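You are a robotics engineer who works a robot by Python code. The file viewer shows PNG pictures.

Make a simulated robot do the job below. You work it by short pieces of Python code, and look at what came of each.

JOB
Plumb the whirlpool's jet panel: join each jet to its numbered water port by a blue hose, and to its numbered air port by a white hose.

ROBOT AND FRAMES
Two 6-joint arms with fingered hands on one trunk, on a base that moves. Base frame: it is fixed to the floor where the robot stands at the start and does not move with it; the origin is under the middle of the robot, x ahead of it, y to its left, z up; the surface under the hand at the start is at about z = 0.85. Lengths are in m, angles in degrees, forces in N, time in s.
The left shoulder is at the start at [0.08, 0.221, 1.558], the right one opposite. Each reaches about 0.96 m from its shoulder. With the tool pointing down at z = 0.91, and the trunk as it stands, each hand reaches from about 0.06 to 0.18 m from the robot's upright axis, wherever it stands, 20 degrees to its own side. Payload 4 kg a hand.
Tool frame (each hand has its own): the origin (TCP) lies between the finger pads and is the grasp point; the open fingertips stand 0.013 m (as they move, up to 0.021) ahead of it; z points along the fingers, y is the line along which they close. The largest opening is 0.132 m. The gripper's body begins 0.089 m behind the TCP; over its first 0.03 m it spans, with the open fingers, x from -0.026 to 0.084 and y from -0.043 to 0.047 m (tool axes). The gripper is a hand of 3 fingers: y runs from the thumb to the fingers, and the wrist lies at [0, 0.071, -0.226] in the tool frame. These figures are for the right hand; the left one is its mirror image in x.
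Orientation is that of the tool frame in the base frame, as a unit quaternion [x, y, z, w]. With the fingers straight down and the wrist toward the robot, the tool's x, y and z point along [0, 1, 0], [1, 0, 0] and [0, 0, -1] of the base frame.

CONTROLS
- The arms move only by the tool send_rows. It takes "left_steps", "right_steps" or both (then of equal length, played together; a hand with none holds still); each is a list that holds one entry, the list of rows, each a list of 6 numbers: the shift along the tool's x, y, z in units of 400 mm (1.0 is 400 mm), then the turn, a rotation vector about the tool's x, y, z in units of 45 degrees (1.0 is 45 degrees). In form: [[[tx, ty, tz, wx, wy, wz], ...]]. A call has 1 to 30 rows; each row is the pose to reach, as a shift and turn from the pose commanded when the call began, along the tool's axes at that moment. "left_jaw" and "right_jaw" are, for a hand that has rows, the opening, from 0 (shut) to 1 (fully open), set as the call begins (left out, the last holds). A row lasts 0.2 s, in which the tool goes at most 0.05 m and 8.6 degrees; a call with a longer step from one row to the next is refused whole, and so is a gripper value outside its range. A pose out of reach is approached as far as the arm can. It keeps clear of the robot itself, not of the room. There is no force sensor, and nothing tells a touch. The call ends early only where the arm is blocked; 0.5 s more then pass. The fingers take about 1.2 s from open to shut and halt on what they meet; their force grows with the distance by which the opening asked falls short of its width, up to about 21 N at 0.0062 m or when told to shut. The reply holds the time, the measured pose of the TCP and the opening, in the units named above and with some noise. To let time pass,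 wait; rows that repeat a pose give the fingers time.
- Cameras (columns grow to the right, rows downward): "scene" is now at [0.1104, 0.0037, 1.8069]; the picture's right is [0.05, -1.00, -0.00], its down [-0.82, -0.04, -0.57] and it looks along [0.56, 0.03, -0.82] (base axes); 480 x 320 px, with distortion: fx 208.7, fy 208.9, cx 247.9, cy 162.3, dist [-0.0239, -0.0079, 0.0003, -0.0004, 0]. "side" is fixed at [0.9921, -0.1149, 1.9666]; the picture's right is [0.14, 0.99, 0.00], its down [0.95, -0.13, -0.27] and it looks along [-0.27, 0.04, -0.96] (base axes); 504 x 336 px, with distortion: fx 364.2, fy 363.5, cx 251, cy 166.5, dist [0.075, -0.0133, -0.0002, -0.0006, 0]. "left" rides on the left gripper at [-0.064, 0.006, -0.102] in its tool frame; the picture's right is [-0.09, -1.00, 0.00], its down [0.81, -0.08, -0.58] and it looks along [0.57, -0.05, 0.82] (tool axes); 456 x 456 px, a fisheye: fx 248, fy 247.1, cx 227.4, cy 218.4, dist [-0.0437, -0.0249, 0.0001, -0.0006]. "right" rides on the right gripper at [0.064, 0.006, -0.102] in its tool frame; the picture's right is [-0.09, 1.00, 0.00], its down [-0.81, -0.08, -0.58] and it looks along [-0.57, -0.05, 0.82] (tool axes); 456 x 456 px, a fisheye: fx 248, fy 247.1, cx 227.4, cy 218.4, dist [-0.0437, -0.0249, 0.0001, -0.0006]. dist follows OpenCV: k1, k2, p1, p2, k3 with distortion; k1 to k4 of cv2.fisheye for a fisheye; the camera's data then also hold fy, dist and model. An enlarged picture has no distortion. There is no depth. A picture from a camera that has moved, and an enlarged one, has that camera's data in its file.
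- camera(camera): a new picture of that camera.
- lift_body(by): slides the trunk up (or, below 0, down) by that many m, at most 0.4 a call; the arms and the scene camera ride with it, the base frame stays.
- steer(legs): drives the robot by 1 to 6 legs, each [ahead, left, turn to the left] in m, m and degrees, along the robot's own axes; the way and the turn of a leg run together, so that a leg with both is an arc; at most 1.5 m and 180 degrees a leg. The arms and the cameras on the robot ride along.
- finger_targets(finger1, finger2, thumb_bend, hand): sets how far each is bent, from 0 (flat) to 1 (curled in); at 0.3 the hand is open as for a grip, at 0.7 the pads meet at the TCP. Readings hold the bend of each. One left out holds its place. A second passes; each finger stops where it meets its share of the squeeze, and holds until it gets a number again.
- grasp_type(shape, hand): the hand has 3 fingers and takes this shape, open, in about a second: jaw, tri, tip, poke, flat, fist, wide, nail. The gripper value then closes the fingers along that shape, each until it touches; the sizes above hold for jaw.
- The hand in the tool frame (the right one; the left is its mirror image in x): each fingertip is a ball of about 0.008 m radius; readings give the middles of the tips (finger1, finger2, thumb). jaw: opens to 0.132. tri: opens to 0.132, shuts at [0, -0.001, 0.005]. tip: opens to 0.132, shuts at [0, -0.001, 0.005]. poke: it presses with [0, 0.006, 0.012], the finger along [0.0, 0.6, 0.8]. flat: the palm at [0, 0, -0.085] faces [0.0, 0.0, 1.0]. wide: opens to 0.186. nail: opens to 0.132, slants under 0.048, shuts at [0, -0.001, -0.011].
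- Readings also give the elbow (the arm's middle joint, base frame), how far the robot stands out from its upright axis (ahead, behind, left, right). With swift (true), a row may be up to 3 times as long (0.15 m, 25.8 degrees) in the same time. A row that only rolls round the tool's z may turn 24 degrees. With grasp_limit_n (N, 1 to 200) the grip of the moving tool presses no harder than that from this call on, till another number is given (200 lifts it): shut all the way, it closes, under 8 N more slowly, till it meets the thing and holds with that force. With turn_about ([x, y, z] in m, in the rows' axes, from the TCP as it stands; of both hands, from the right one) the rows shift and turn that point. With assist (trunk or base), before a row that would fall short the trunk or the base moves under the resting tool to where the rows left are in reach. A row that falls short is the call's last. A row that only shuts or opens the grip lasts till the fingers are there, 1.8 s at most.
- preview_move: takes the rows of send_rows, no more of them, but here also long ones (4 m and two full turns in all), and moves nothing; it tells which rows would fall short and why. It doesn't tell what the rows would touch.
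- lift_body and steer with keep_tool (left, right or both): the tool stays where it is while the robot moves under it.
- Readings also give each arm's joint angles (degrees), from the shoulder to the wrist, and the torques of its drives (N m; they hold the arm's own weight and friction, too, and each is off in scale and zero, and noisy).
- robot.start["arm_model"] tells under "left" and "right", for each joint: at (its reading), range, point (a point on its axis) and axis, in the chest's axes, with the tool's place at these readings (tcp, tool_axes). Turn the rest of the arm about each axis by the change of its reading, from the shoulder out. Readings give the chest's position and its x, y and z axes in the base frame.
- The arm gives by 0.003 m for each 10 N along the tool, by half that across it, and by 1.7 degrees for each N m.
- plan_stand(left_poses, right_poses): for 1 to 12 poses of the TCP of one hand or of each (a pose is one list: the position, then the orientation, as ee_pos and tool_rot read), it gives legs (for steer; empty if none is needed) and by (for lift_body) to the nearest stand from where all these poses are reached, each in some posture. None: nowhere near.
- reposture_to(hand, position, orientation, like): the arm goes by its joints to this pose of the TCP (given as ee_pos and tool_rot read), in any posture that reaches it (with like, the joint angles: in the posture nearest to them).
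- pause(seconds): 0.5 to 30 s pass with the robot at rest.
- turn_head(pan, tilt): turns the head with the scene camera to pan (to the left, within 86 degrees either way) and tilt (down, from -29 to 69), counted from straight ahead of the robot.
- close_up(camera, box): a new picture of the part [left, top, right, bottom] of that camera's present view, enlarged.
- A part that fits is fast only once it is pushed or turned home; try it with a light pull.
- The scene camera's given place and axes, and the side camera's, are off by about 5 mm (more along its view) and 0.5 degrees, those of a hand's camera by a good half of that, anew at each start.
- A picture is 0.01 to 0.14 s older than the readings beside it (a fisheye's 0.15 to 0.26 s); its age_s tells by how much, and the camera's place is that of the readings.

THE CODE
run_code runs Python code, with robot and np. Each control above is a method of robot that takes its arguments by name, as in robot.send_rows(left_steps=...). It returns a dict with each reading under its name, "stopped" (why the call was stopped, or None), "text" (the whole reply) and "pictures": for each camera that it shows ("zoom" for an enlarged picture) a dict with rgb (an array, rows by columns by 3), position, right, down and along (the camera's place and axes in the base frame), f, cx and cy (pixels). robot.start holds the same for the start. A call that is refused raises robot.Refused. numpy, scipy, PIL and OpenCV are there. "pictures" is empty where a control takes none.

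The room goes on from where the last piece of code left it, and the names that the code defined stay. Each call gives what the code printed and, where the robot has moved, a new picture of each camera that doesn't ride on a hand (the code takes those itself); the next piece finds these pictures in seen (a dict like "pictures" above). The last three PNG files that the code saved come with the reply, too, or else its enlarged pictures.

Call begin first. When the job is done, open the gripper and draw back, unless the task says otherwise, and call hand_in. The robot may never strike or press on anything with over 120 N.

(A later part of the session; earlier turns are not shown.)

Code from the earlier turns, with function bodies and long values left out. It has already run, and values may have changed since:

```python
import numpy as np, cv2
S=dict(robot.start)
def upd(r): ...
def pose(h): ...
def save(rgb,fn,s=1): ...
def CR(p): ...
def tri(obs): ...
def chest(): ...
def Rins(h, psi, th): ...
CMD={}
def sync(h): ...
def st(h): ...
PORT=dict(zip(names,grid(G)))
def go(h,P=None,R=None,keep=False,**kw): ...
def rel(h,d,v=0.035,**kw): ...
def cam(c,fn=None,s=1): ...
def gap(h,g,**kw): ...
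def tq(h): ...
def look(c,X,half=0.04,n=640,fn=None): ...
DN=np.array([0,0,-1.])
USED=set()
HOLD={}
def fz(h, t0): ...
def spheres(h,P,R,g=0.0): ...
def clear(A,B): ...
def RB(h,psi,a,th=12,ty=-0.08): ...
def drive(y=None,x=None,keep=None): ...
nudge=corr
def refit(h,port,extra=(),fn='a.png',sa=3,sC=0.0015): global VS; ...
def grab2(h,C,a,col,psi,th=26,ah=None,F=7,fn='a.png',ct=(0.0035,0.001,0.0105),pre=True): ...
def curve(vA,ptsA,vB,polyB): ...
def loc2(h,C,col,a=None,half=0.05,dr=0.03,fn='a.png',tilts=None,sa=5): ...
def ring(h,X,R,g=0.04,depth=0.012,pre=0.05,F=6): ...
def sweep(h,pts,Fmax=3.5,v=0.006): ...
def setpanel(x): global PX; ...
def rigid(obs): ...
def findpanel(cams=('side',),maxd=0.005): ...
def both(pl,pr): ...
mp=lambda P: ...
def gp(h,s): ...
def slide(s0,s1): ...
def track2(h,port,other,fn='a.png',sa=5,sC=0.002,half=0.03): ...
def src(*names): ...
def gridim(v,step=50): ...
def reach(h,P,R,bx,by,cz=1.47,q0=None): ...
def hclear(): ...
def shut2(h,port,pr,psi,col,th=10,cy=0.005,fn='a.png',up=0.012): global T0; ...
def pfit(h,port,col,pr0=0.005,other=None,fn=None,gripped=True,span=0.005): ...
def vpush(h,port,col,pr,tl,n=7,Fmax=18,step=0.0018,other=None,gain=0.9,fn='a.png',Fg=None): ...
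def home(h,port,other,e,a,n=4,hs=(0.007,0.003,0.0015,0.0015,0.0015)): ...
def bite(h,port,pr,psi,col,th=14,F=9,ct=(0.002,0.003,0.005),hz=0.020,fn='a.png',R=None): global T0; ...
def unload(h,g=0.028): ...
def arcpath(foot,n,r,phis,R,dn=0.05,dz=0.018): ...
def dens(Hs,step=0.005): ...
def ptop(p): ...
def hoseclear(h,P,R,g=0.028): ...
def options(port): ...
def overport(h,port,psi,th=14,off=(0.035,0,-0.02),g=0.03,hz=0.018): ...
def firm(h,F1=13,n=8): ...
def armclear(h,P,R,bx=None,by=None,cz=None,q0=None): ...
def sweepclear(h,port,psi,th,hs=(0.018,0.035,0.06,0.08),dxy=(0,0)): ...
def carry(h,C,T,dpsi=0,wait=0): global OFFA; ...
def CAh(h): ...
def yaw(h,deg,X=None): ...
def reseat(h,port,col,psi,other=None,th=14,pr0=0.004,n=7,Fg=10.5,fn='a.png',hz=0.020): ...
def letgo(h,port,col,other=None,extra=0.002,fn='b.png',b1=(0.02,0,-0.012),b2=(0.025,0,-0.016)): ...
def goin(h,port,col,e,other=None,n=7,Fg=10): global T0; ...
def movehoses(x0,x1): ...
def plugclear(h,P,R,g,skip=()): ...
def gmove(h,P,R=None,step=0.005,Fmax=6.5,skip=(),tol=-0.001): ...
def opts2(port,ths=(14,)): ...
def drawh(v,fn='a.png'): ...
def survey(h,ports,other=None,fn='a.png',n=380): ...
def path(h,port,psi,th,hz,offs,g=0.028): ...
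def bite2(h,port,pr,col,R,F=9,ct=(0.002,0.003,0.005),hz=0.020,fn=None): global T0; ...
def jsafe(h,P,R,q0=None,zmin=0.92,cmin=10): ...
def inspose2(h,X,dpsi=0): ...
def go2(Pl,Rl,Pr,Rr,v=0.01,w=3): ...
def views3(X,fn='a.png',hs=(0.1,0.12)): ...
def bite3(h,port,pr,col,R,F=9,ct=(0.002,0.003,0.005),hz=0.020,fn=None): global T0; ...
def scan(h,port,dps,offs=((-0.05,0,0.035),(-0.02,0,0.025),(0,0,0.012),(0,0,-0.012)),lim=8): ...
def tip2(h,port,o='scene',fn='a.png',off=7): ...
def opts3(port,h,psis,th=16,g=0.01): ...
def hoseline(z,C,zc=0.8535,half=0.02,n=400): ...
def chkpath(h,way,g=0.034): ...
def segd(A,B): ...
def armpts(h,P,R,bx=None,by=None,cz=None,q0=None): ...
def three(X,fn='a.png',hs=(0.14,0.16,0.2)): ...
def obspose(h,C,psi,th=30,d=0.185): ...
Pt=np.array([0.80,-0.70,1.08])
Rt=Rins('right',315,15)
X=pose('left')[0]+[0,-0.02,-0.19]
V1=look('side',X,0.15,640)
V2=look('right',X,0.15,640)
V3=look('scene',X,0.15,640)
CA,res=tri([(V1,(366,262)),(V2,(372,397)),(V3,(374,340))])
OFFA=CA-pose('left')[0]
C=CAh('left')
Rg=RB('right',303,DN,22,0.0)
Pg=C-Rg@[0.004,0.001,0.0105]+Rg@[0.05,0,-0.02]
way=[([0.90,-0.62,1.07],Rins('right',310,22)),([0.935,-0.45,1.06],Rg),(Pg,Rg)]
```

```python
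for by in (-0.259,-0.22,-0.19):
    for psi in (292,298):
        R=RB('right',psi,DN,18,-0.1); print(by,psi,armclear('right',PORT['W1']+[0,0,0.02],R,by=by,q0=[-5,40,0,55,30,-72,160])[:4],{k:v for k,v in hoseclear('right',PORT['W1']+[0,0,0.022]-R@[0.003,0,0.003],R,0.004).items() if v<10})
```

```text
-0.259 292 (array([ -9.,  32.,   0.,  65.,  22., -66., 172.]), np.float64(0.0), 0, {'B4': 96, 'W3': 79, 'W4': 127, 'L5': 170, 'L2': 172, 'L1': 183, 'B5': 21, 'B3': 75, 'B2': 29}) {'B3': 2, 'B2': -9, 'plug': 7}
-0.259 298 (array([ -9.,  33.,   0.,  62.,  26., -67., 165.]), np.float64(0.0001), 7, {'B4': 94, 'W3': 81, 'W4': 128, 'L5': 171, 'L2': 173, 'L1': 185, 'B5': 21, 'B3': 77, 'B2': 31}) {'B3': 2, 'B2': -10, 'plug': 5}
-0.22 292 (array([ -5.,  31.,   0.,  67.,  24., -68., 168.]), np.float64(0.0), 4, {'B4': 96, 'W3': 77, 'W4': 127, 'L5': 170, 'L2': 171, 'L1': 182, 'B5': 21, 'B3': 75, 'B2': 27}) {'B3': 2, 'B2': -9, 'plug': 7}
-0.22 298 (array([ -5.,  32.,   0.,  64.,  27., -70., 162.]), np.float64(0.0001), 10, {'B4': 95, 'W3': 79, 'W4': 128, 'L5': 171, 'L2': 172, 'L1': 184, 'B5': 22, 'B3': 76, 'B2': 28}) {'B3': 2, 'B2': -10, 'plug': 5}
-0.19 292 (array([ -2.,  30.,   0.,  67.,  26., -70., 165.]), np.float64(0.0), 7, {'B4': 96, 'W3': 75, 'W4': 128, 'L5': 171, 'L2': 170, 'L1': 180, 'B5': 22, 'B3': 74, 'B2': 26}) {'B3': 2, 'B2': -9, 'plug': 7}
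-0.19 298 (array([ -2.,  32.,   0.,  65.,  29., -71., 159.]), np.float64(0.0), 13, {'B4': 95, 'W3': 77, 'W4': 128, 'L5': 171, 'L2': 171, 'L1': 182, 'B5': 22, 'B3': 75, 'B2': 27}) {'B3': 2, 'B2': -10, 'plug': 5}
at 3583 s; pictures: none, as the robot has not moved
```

```python
drive(y=-0.20)
carry('left',CAh('left'),(0.895,-0.262,0.995),0,1)
C=CAh('left'); Rg=RB('right',301,DN,22,0.0); Pg=C-Rg@[0.004,0.001,0.0105]+Rg@[0.05,0,-0.02]
st('right')
way=[([0.89,-0.58,1.08],Rins('right',310,22)),([0.935,-0.45,1.06],Rg),(Pg,Rg)]
chkpath('right',way)
for P,R in way: go('right',P,R,v=0.02)
upd(robot.pause(seconds=1))
C,a=loc2('right',CAh('left'),'blue')
save(np.hstack([look('right',C+[0,0,0.03],0.08,640)['rgb'],look('scene',C+np.array([0,0,0.08]),0.2,640)['rgb'],look('side',C+[0,0,0.1],0.2,640)['rgb']]),'b.png')
```

```text
drive None [0.1848, -0.1958, 0.4]
right P [ 0.797  -0.6411  1.081 ] err [0.  2.3 1.5] rot [-0.1 -0.1  0. ] q [32.0, 42.8, 0.0, 73.8, 46.3, -111.5, 128.8] gap 0.0338
[ 0.89 -0.58  1.08] {} 0.325
[ 0.935 -0.45   1.06 ] {} 0.233
[ 0.925 -0.306  1.007] {} 0.115
(True, array([  0.2971,  46.6582,   0.    ,  52.0144,  36.9387, -72.9469, 154.4395]), np.float64(5.408113241369605))
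found 32.0 30.1 [ 0.8963 -0.2588  0.9976] [ 0.003 -0.005 -1.   ] [(109, 0.0)]
at 3596 s; pictures: scene, side, a.png, b.png
```

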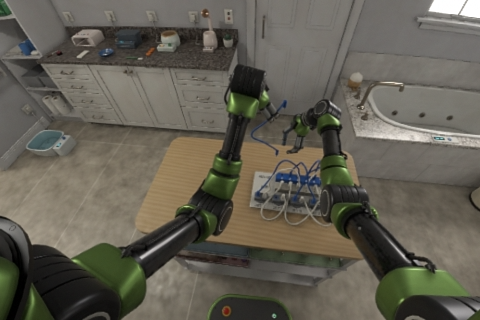

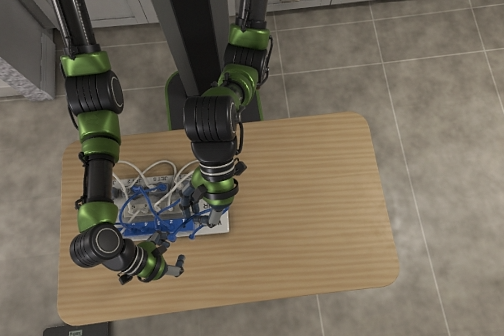

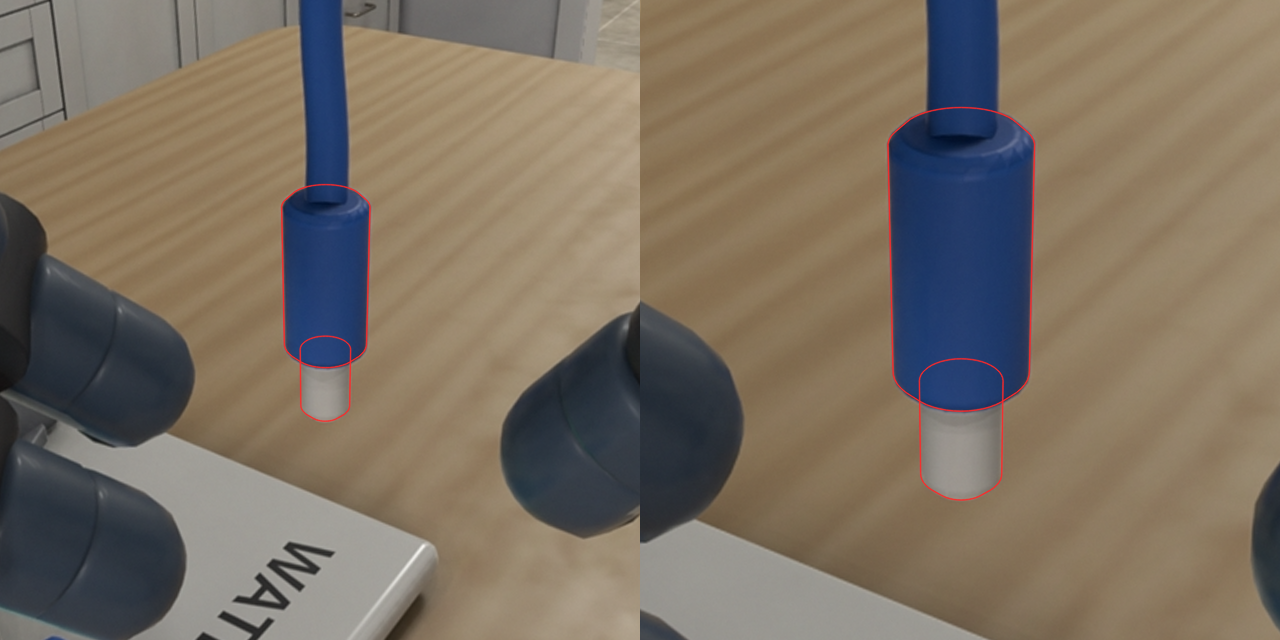

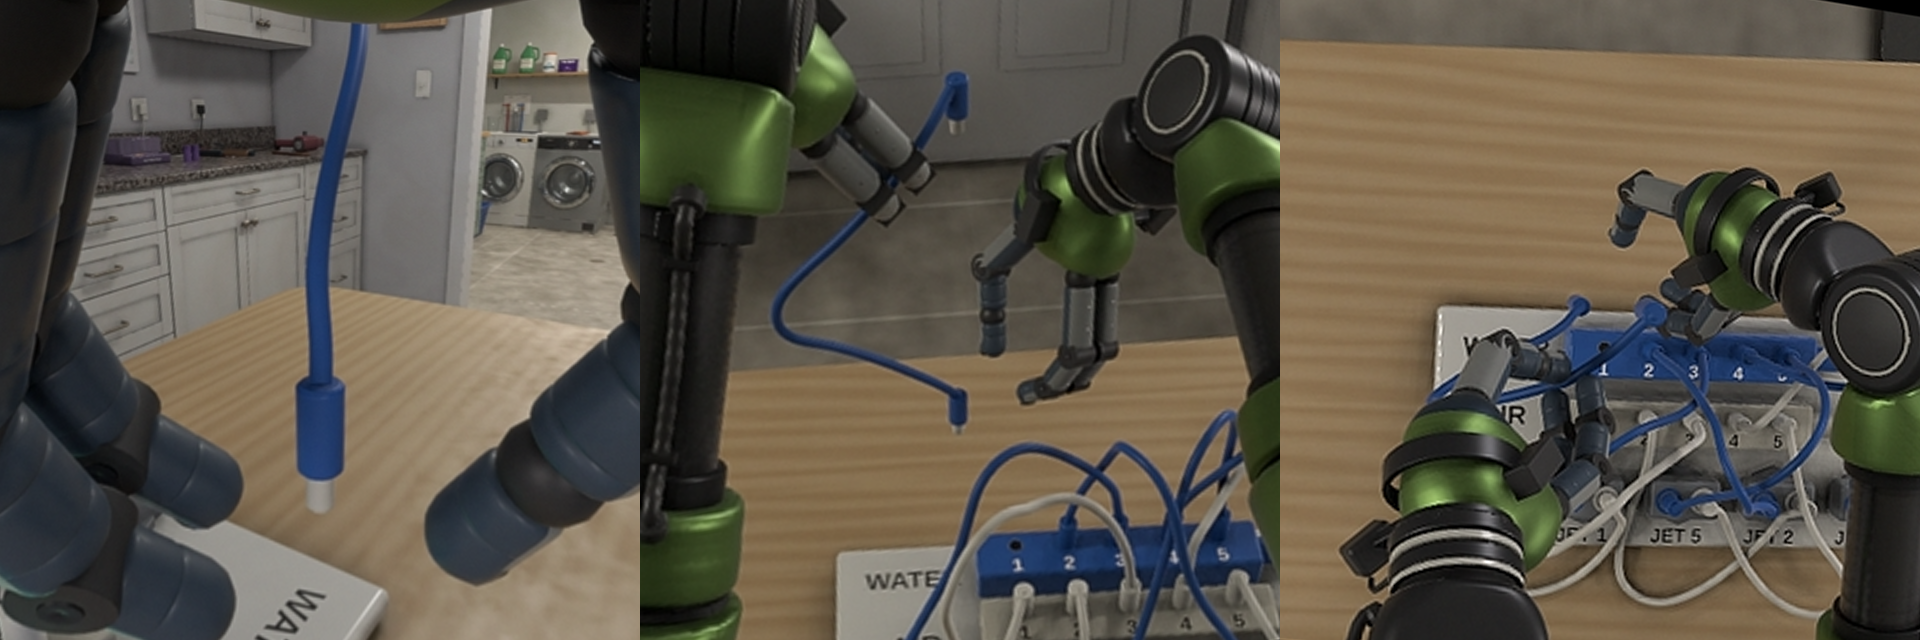

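```python
grab2('right',C,a,'blue',301,th=23,F=7,ct=(0.004,0.001,0.0105))
st('right'); print(HOLD['right'])
scan('right','W1',(-12,-8,-4,0),offs=((0.04,0.02,0.035),(0.02,0.01,0.02),(0,0,0.012),(0,0,-0.012)))
```

```text
clear 0.068
found 32.3 30.1 [ 0.8952 -0.2572  0.999 ] [ 0.001 -0.003 -1.   ] [(106, 0.03)]
grip err [0.2 2.  3.4] [0.42 0.   0.91] 25.4 [(99, 0.0)]
grip err [3.2 1.9 2. ] [0.42 0.01 0.91] 24.5 [(98, 0.01)]
grip err [-0.3  1.3 -0.2] [0.41 0.01 0.91] 27.0 [(98, 0.01)]
[[11.7, 10.9, 6.3], [-11.6, 6.2, 4.8], [-0.9, -10.7, 3.6]]
  hold [1.9 2.5 9. ] [ 0.2  -0.17  0.96] 14.2 [(56, 0.01)] [13.  12.5 14.1]
right P [ 0.8966 -0.259   1.007 ] err [0. 0. 0.] rot [0. 0. 0.] q [-3.6, 40.3, 0.0, 64.1, 35.8, -75.4, 161.2] gap 0.0021
(array([0.0019, 0.0025, 0.009 ]), array([ 0.2042, -0.1742,  0.9633]), 'blue')
-12 [{}, {}, {'B3': 2, 'B2': 2}, {'B2': -1, 'plug': 6}] open {'B2': -1, 'plug': 7} (array([ -6.,  33.,   0.,  65.,  16., -70., 172.]), np.float64(0.0003), 0)
-8 [{}, {}, {'B3': 3, 'B2': 0}, {'B2': -2, 'plug': 5}] open {'B2': -3, 'plug': 6} (array([ -6.,  33.,   0.,  64.,  18., -71., 168.]), np.float64(0.0), 4)
-4 [{}, {}, {'B3': 3, 'B2': -1}, {'B2': -4, 'plug': 3}] open {'B2': -4, 'plug': 4} (array([ -6.,  34.,   0.,  63.,  20., -72., 164.]), np.float64(0.0), 8)
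0 [{}, {}, {'B3': 4, 'B2': -3}, {'B2': -5, 'plug': 2}] open {'B3': 7, 'B2': -6, 'plug': 3} (array([ -6.,  35.,   0.,  62.,  21., -73., 159.]), np.float64(0.0), 13)
at 3603 s; pictures: scene, side, a.png
```

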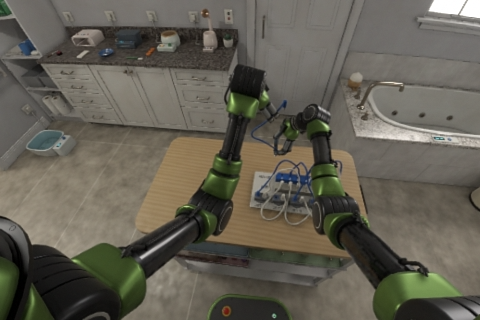

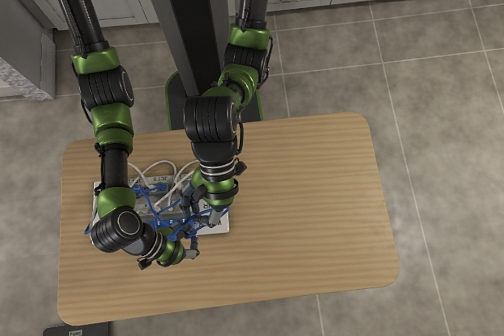

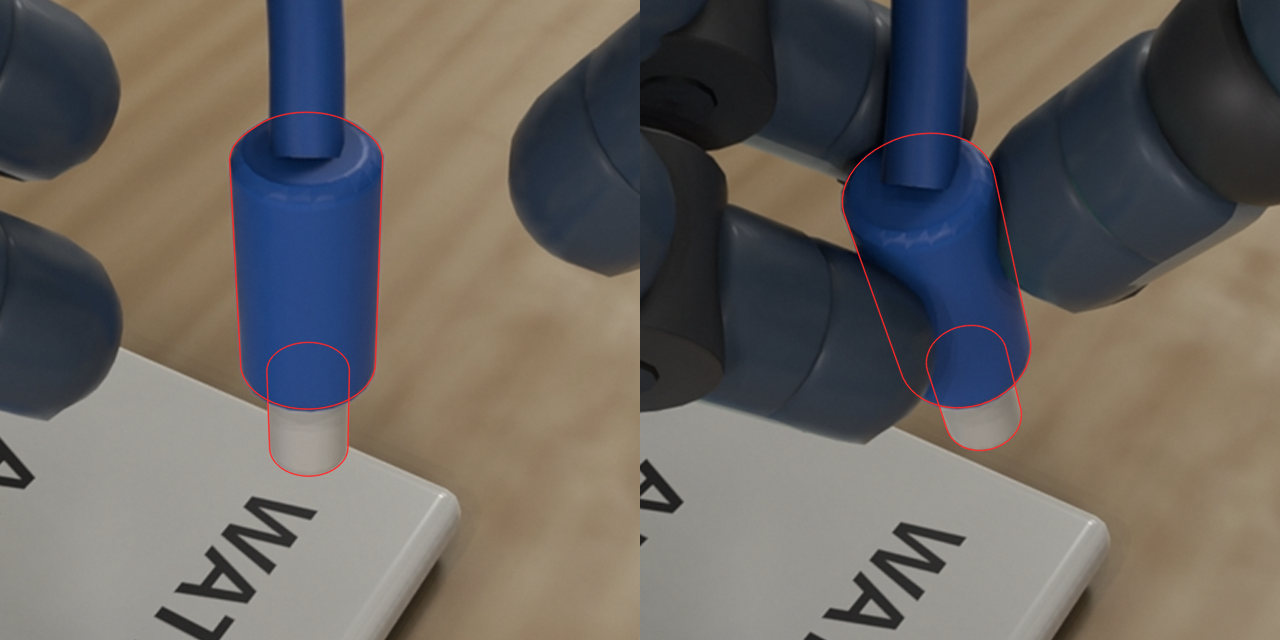

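```python
P,R=inspose2('right',PORT['W1']+[0.035,0.02,0.03],-5)
d=P-CMD['right'][0]; print(d)
go2(CMD['left'][0]+[-0.015,-0.008,-0.055],None,P,R,v=0.008)
e,a=refit('right','W1',('scene',),fn=None)
rel('left',[-0.012,-0.008,-0.012],v=0.005)
Ta=tq('right')
P,R=inspose2('right',PORT['W1']+[0.0,0.001,0.014],0); gmove('right',P,R,step=0.005); print(fz('right',Ta)); st('right')
e,a=refit('right','W1',('scene','left'),fn='a.png')
save(np.hstack([look('right',PORT['W1']+[0,0,0.03],0.08,640)['rgb'],look('scene',PORT['W1']+np.array([0,0,0.1]),0.2,640)['rgb'],cv2.resize(cam('left')['rgb'],(640,640))]),'b.png')
```

```text
[-0.0056 -0.0141 -0.0483]
  hold [1.1 2.5 9. ] [ 0.19 -0.17  0.97] 8.1 [(50, 0.05)] [13.7 12.2 14. ]
tip-port [35.  18.7 30.9] a [-0.013  0.01  -1.   ] [([-0.3, -1.1], 0.51), ([-2.5, -2.5], 0.0)] 2
[ 0.2 -0.1  1.8]
right P [ 0.8561 -0.2936  0.946 ] err [-0.0969 -0.8987  3.3803] rot [ 0.1  0.5 -0.1] q [-6.4, 33.5, 0.0, 69.3, 18.1, -76.5, 166.6] gap 0.0021
  hold [ 1.9  1.2 10. ] [ 0.19 -0.18  0.97] 10.8 [(56, 0.01)] [13.8 13.  13. ]
tip-port [ 0.9 -0.3 16. ] a [ 0.     0.006 -1.   ] [([-0.1, -0.1], 0.76), ([0.2, 0.1], 0.73), ([-0.1, 0.0], 0.72)] 1
at 3615 s; pictures: scene, side, a.png, b.png
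```

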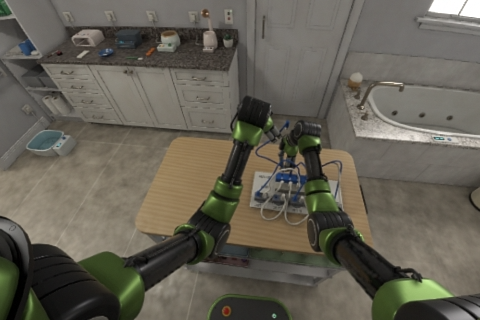

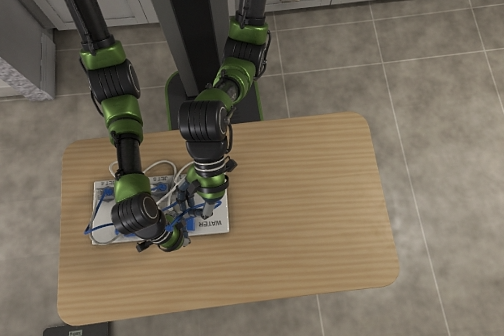

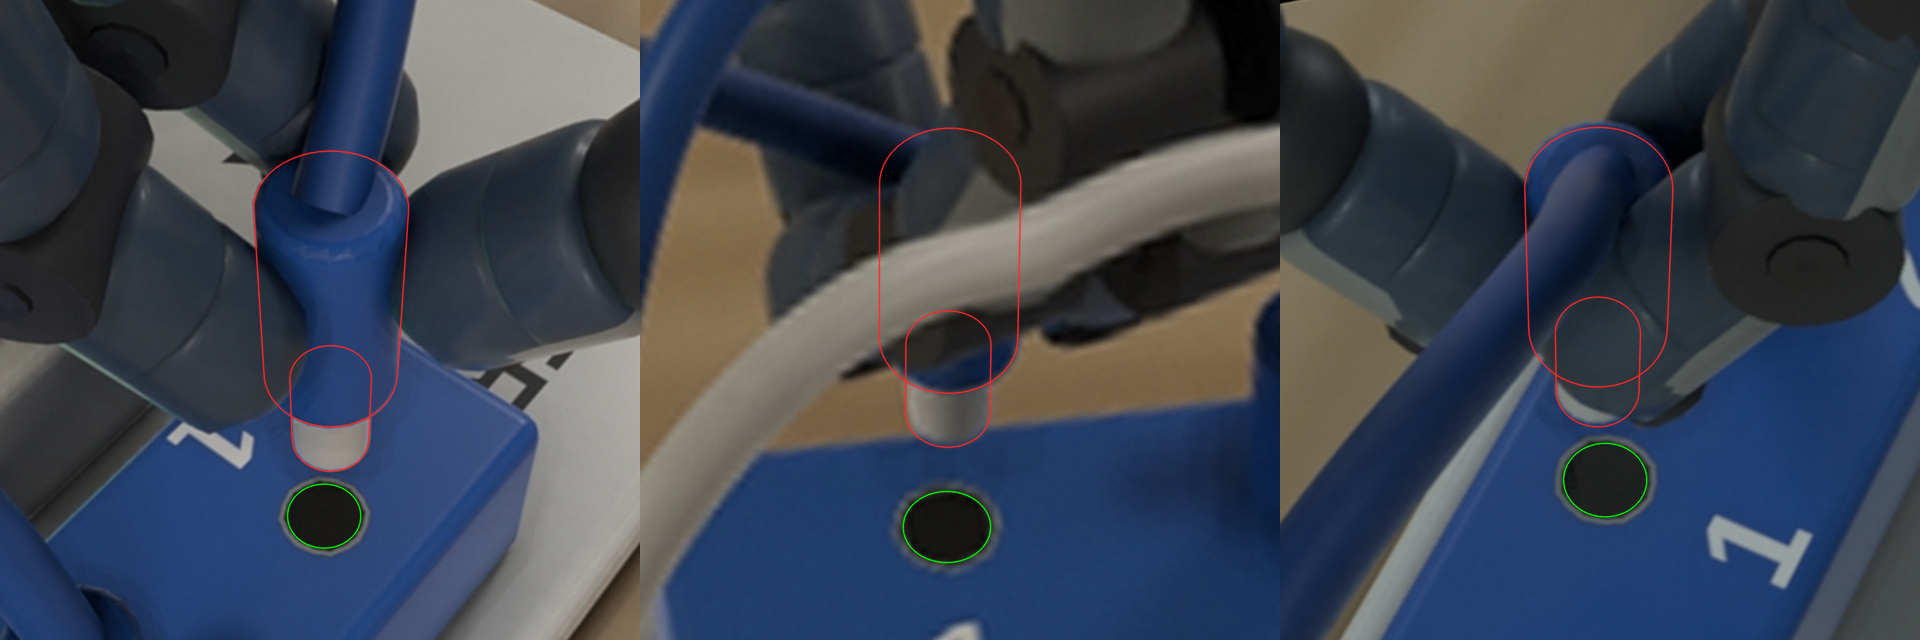

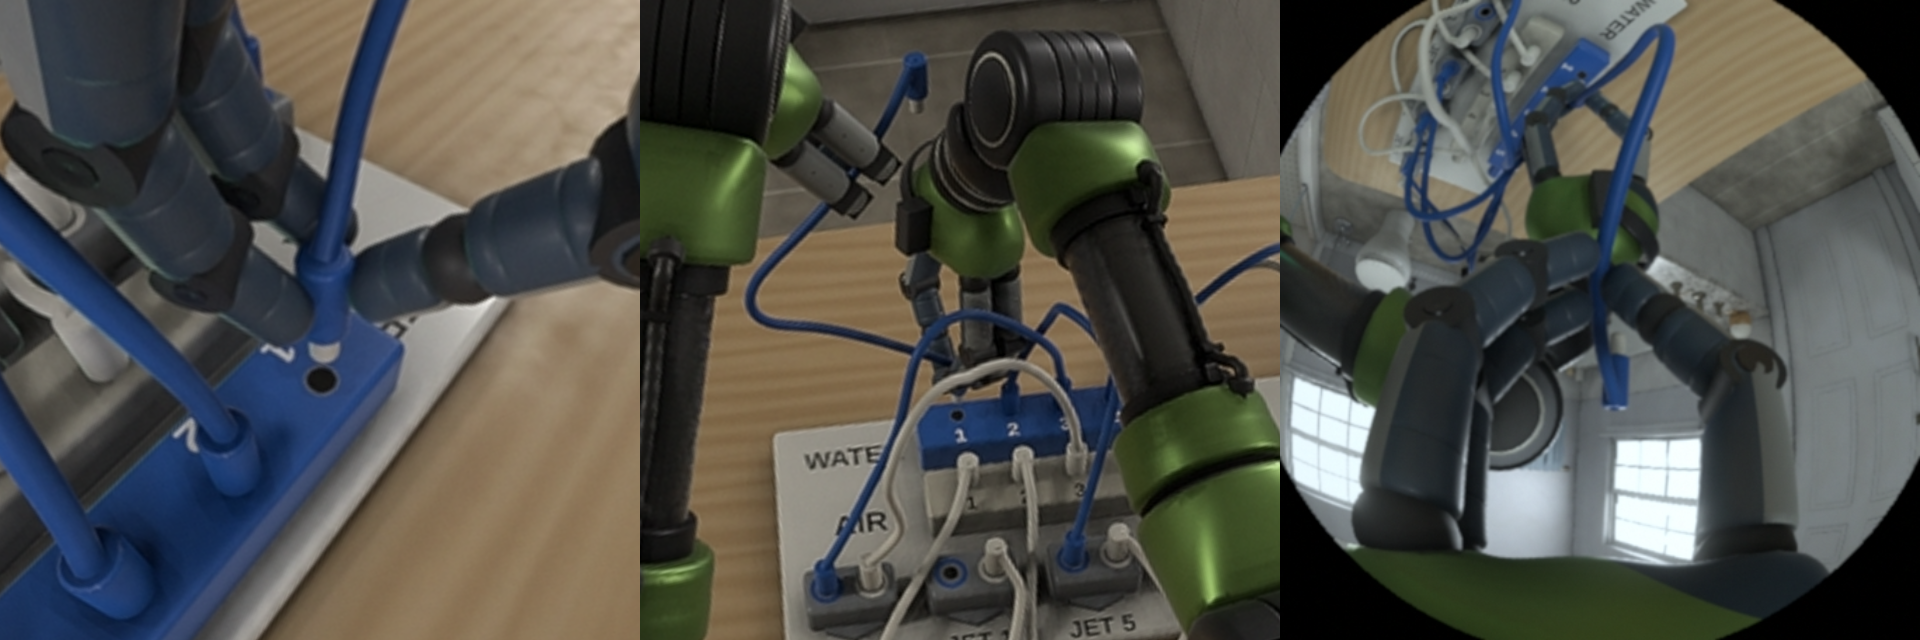

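```python
nudge('right',e,a,0.007,rot=False,gain=0.7); upd(robot.pause(seconds=0.6))
e,a=tip2('right','W1',fn='b.png'); print(fz('right',Ta)); st('right')
nudge('right',e,a,0.0025,rot=False,gain=0.7); upd(robot.pause(seconds=0.6))
e,a=tip2('right','W1'); print(fz('right',Ta)); st('right')
```

```text
hold [ 2.1  2.7 10. ] [ 0.2  -0.18  0.96] 11.7 [(59, 0.01)] [12.8 12.8 14.5]
tip-port [-0.8 -0.4  6.5] a [ 0.01   0.001 -1.   ] [([0.5, 0.9], 0.51), ([-1.1, 1.8], 0.55)] 0
two-view [-0.4 -0.6  7.4] [0.21 0.21] [308. 408.] [  80   52 3349]
[-0.  -0.1  1.6]
right P [ 0.8561 -0.2935  0.9356] err [ 0.5656 -0.9752  1.9396] rot [ 0.1  0.5 -0.1] q [-6.4, 33.2, 0.0, 68.3, 18.2, -75.3, 166.2] gap 0.0021
  hold [ 1.2  4.1 10. ] [ 0.21 -0.19  0.96] 7.3 [(58, 0.04)] [12.7 11.8 15.8]
tip-port [-0.6  0.5  0.4] a [ 0.016 -0.003 -1.   ] [([-0.3, -1.1], 0.41), ([-1.1, 1.9], 0.38)] 0
two-view [0.3 0.6 1.7] [0.94 0.94] [296. 398.] [  51   49 1996]
[-0.1 -0.2  1.7]
right P [ 0.8561 -0.2919  0.9303] err [0.3026 0.1912 1.5335] rot [ 0.1  0.5 -0.1] q [-6.4, 33.1, 0.0, 67.4, 18.3, -74.4, 165.9] gap 0.0021
at 3618 s; pictures: scene, side, b.png, a.png
```

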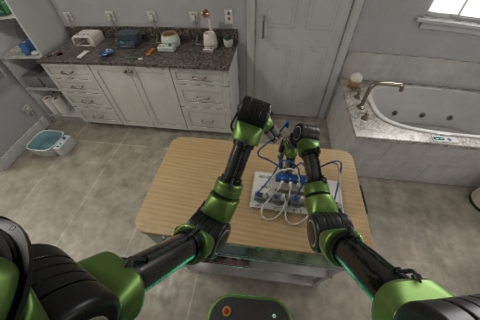

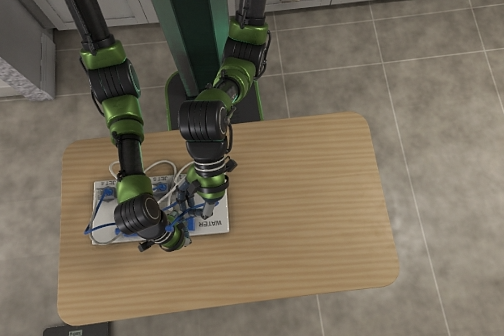

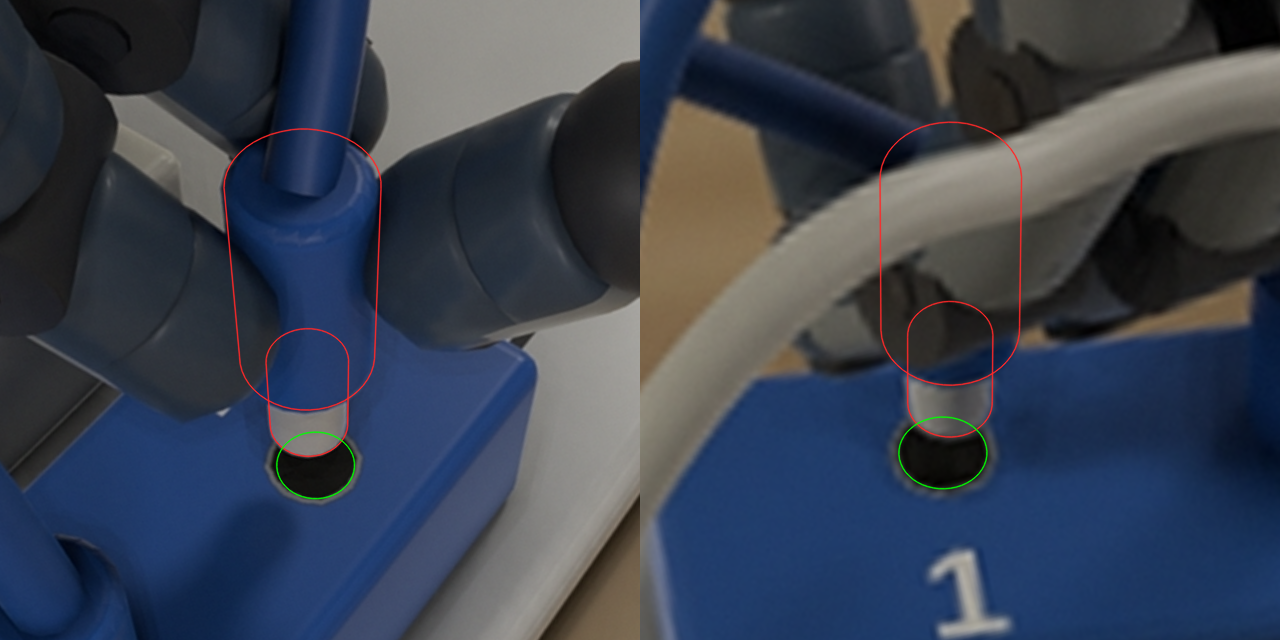

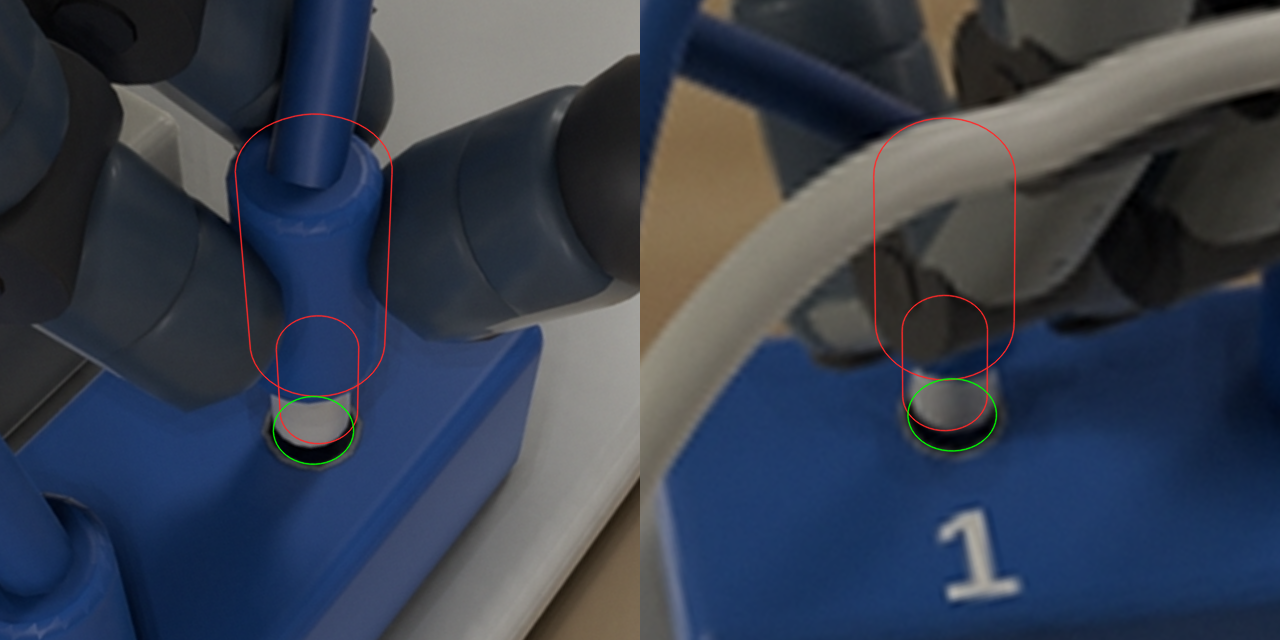

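```python
T0=tq('right'); rel('right',[0.0002,0.0002,-0.0075],v=0.0015); print('F',fz('right',T0))
pr,tl,sc,im,_,_=pfit('right','W1','blue',0.008,None,fn='b.png'); print('entered %.1f'%(pr*1000),tl.round(1),round(sc))
if pr<0.0105: pr,tl=vpush('right','W1','blue',pr,tl,n=6,Fmax=17,step=0.0028,gain=0.6,Fg=11.5)
```

```text
F [-0.2 -0.7  4.2]
entered 9.0 [-0.3 -1.8] 7
pr 9.0 lean [-1.1 -2.7] sc 6 F [ 0.1 -1.6  4.6] err [ 0.5 -0.5  5.4] [[12.0, 11.0, 6.0], [-12.0, 4.0, 3.0], [-0.0, -8.0, 3.0]]
pr 6.9 lean [ 0.3 -1.5] sc 5 F [-0.6 -2.3  6.3] err [-0.3 -1.1  5.7] [[12.0, 11.0, 6.0], [-12.0, 3.0, 3.0], [-0.0, -8.0, 3.0]]
pr 5.3 lean [ 1.5 -1.2] sc 5 F [-0.7 -3.   9.2] err [ 2.3 -1.3  7.9] [[12.0, 12.0, 6.0], [-12.0, 3.0, 3.0], [-0.0, -8.0, 3.0]]
pr 4.1 lean [3.5 1.8] sc 4 F [-0.4 -3.  11.6] err [ 3.4 -1.9  8.2] [[12.0, 12.0, 6.0], [-12.0, 3.0, 3.0], [0.0, -8.0, 3.0]]
pr 0.9 lean [1. 1.] sc 4 F [ 1.1 -2.5  9.5] err [ 2.2 -1.6  7. ] [[12.0, 12.0, 6.0], [-12.0, 3.0, 3.0], [0.0, -7.0, 2.0]]
pr 0.4 lean [1.3 1.6] sc 4 F [ 0.9 -3.3 14.7] err [ 3.  -0.4  8.4] [[12.0, 12.0, 6.0], [-12.0, 3.0, 3.0], [0.0, -7.0, 2.0]]
at 3625 s; pictures: scene, side, b.png, a.png
```

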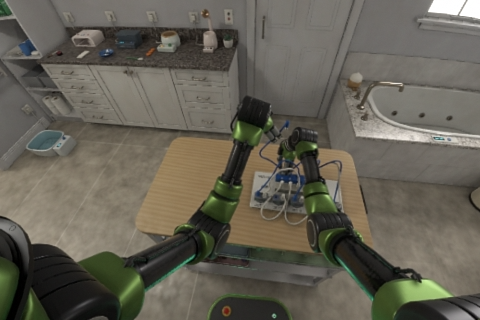

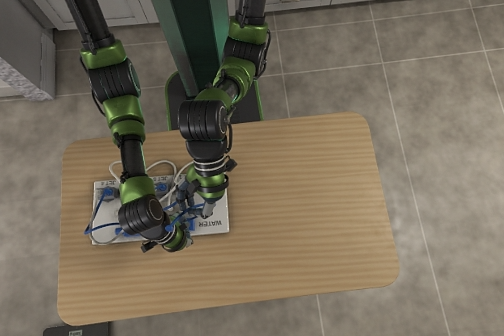

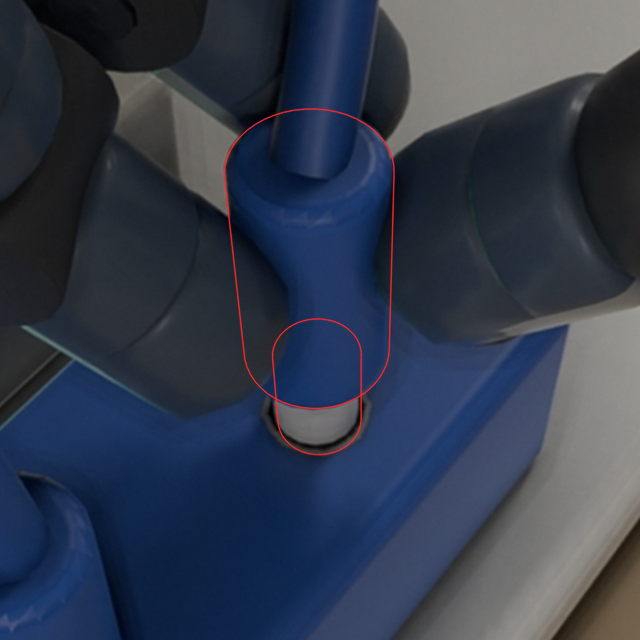

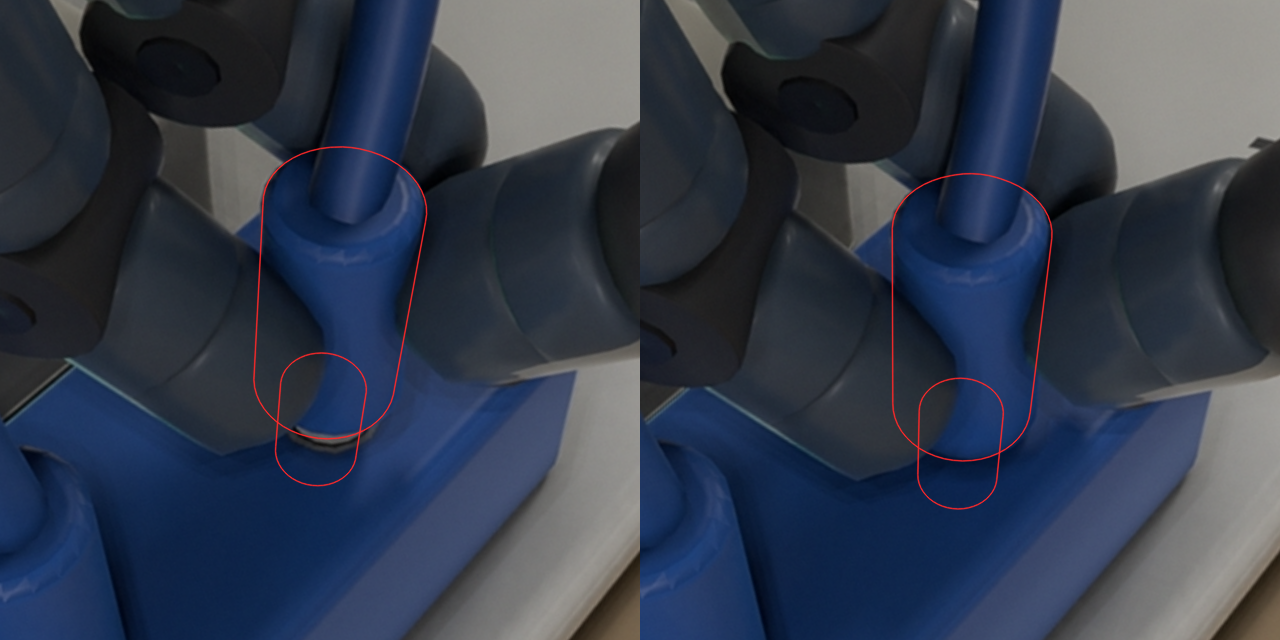

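```python
unload('right',0.022); USED.add('W1')
print(pose('right')[0]-PORT['W1'])
P0=CMD['right'][0].copy(); Ta=tq('right')
gmove('right',P0+[0.002,0,0.014],step=0.004,skip=('W1',))
survey('right',['W1','W2','W3'],fn='a.png',n=600)
gmove('right',P0+[0.006,-0.003,0.030],step=0.004,skip=('W1',))
v1=look('right',PORT['W1']+[0,0,0.04],0.07,640)
print(fz('right',Ta), round(clear(spheres('left',*pose('left'),0),spheres('right',*pose('right'),0.022)),3))
save(np.hstack([v1['rgb'],look('scene',PORT['W1']+np.array([0,0,0.1]),0.2,640)['rgb']]),'b.png')
```

```text
unloaded -0.8 [[12.0, 20.0, 5.0], [-12.0, 19.0, 4.0], [-0.0, -21.0, 4.0]]
[0.0029 0.005  0.0201]
W1 proud 3.5 [-2.  -2.7] 4
W2 proud 2.1 [-0.1 -0.5] 12
W3 proud 4.7 [-0.8  3.2] 7
[ 0.3  0.2 -0.7] 0.032
at 3635 s; pictures: scene, side, a.png, b.png
```

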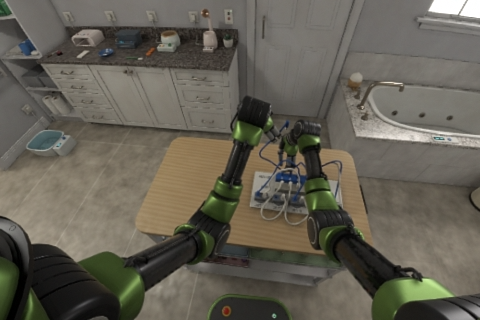

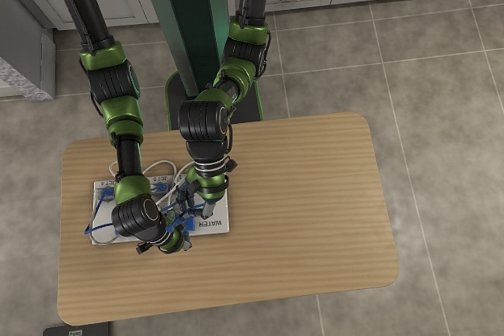

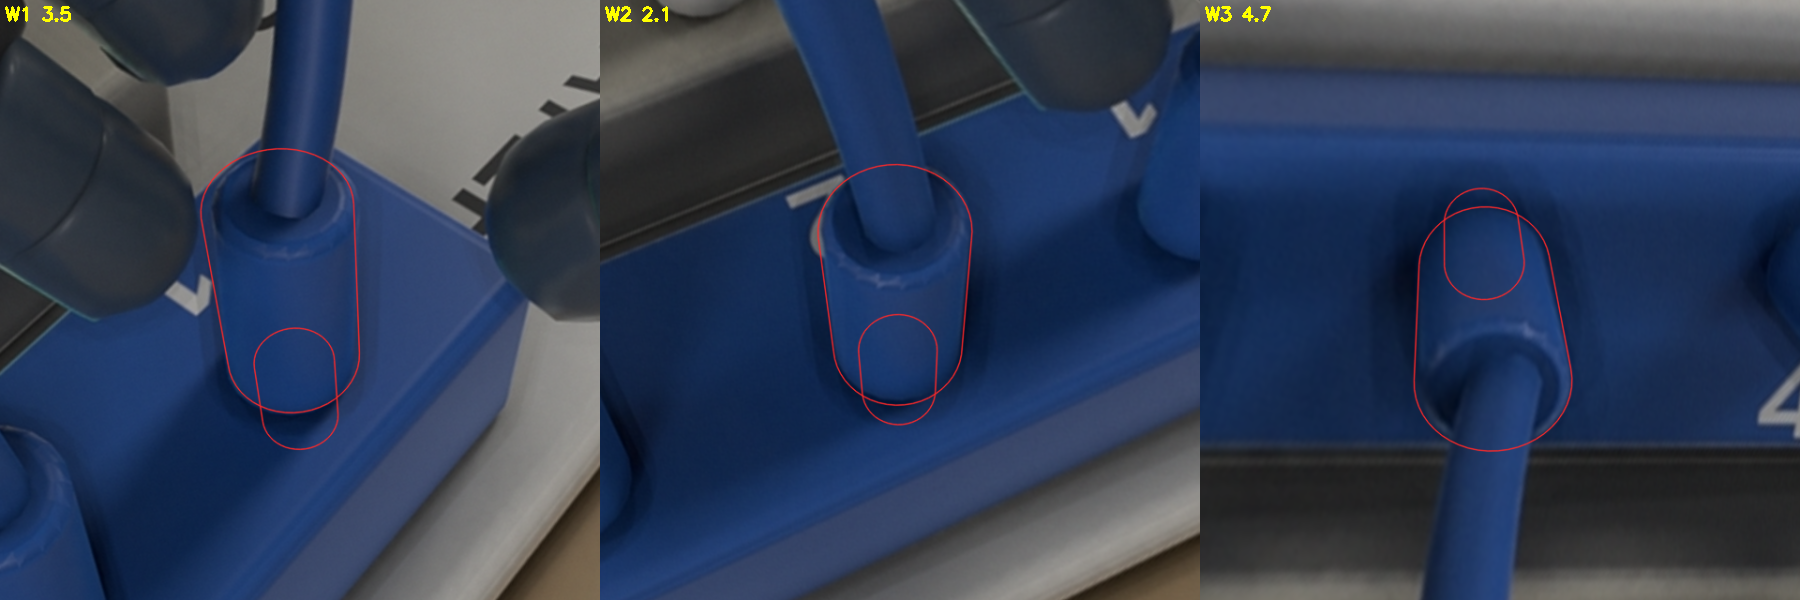

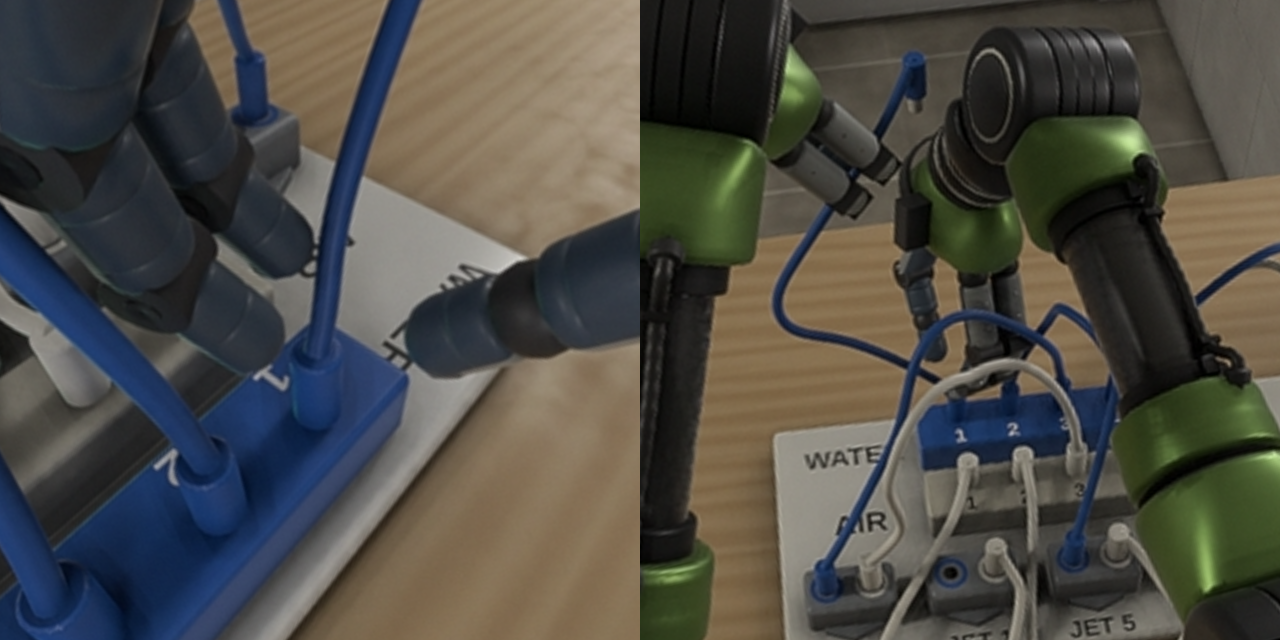

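```python
P0=CMD['right'][0].copy(); Ta=tq('right')
gmove('right',P0+[0.02,-0.014,0.01],step=0.005); print(fz('right',Ta))
v1=look('right',PORT['W1']+[0,0,0.04],0.07,640)
gmove('right',P0+[0.06,-0.025,0.012],Rins('right',298,20),step=0.008); print(fz('right',Ta))
gap('right',0.012,grasp_limit_n=10)
P=np.array([0.93,-0.295,0.93]); R=Rins('right',295,29); print(armclear('right',P,R,q0=S['right_joint angles'])[:4])
go('right',P,R,v=0.01); upd(robot.pause(seconds=0.5))
save(np.hstack([cv2.resize(v1['rgb'],(1000,1000)),look('right',PORT['W2']+[0,-0.01,0.012],0.075,1000)['rgb']]),'b.png')
```

```text
[-0.2 -0.  -0.2]
[-0.8 -0.7 -0.8]
(array([  1.,  52.,   0.,  27.,  47., -57., 147.]), np.float64(0.0), 25, {'B4': 79, 'W3': 123, 'W4': 118, 'L5': 184, 'L2': 201, 'L1': 216, 'B5': 44, 'B3': 113, 'B2': 72})
at 3647 s; pictures: scene, side, b.png
```

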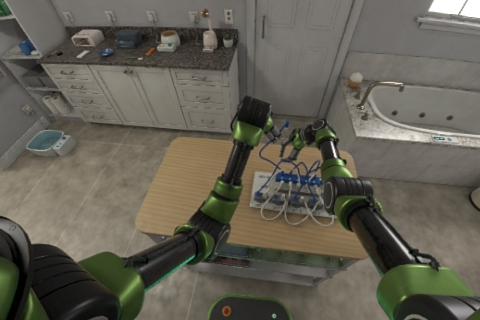

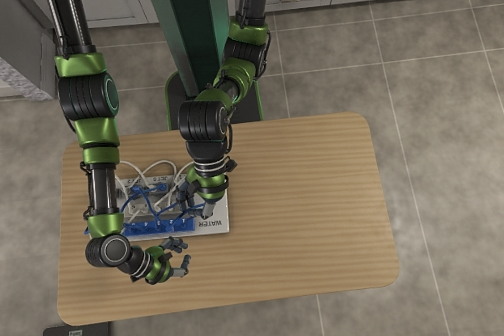

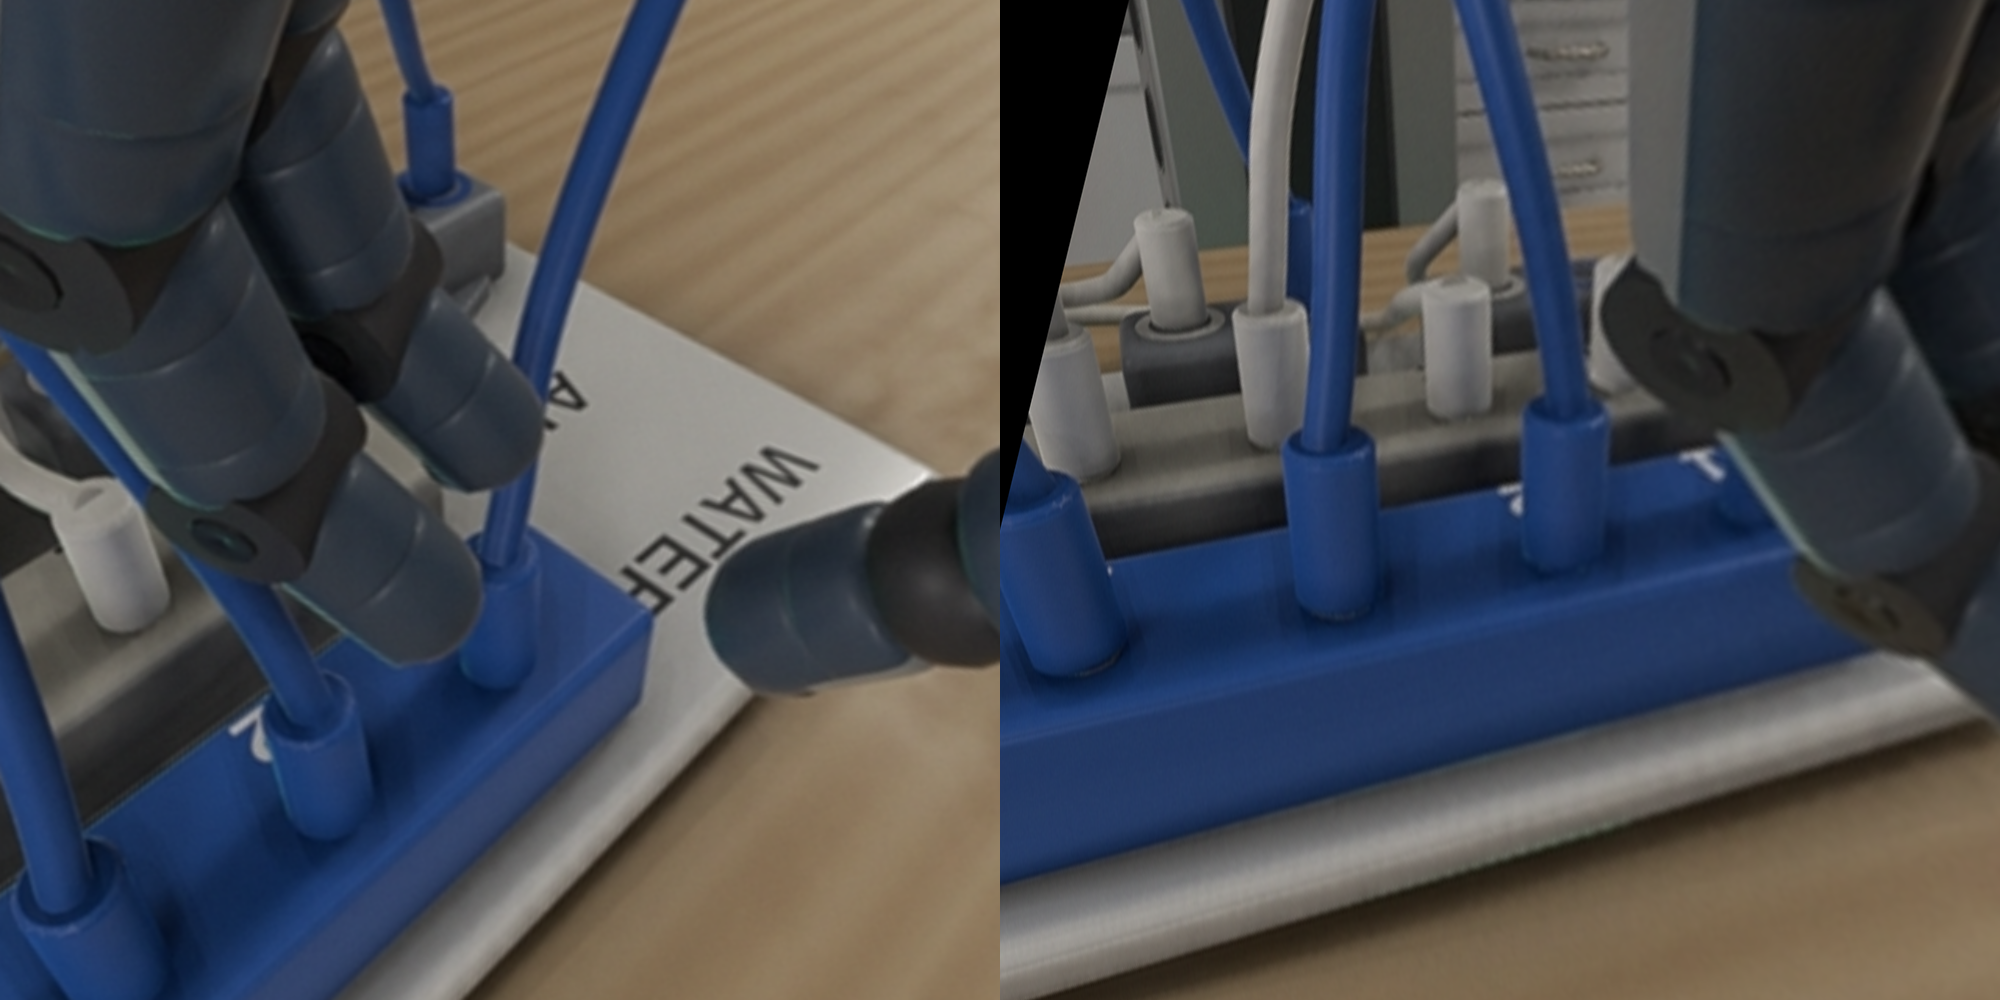

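```python
P=np.array([0.935,-0.265,0.93]); R=Rins('right',293,29); print(armclear('right',P,R,q0=S['right_joint angles'])[:3],round(clear(spheres('left',*pose('left'),0),spheres('right',P,R,0.012)),3))
go('right',P,R,v=0.01); upd(robot.pause(seconds=0.5))
save(np.hstack([look('right',PORT[p]+[0,0,0.01],0.025,600)['rgb'] for p in ('W3','W2','W1')]),'b.png')
```

```text
(array([ -2.,  52.,   0.,  26.,  46., -54., 150.]), np.float64(0.0), 22) 0.099
at 3649 s; pictures: scene, side, b.png
```

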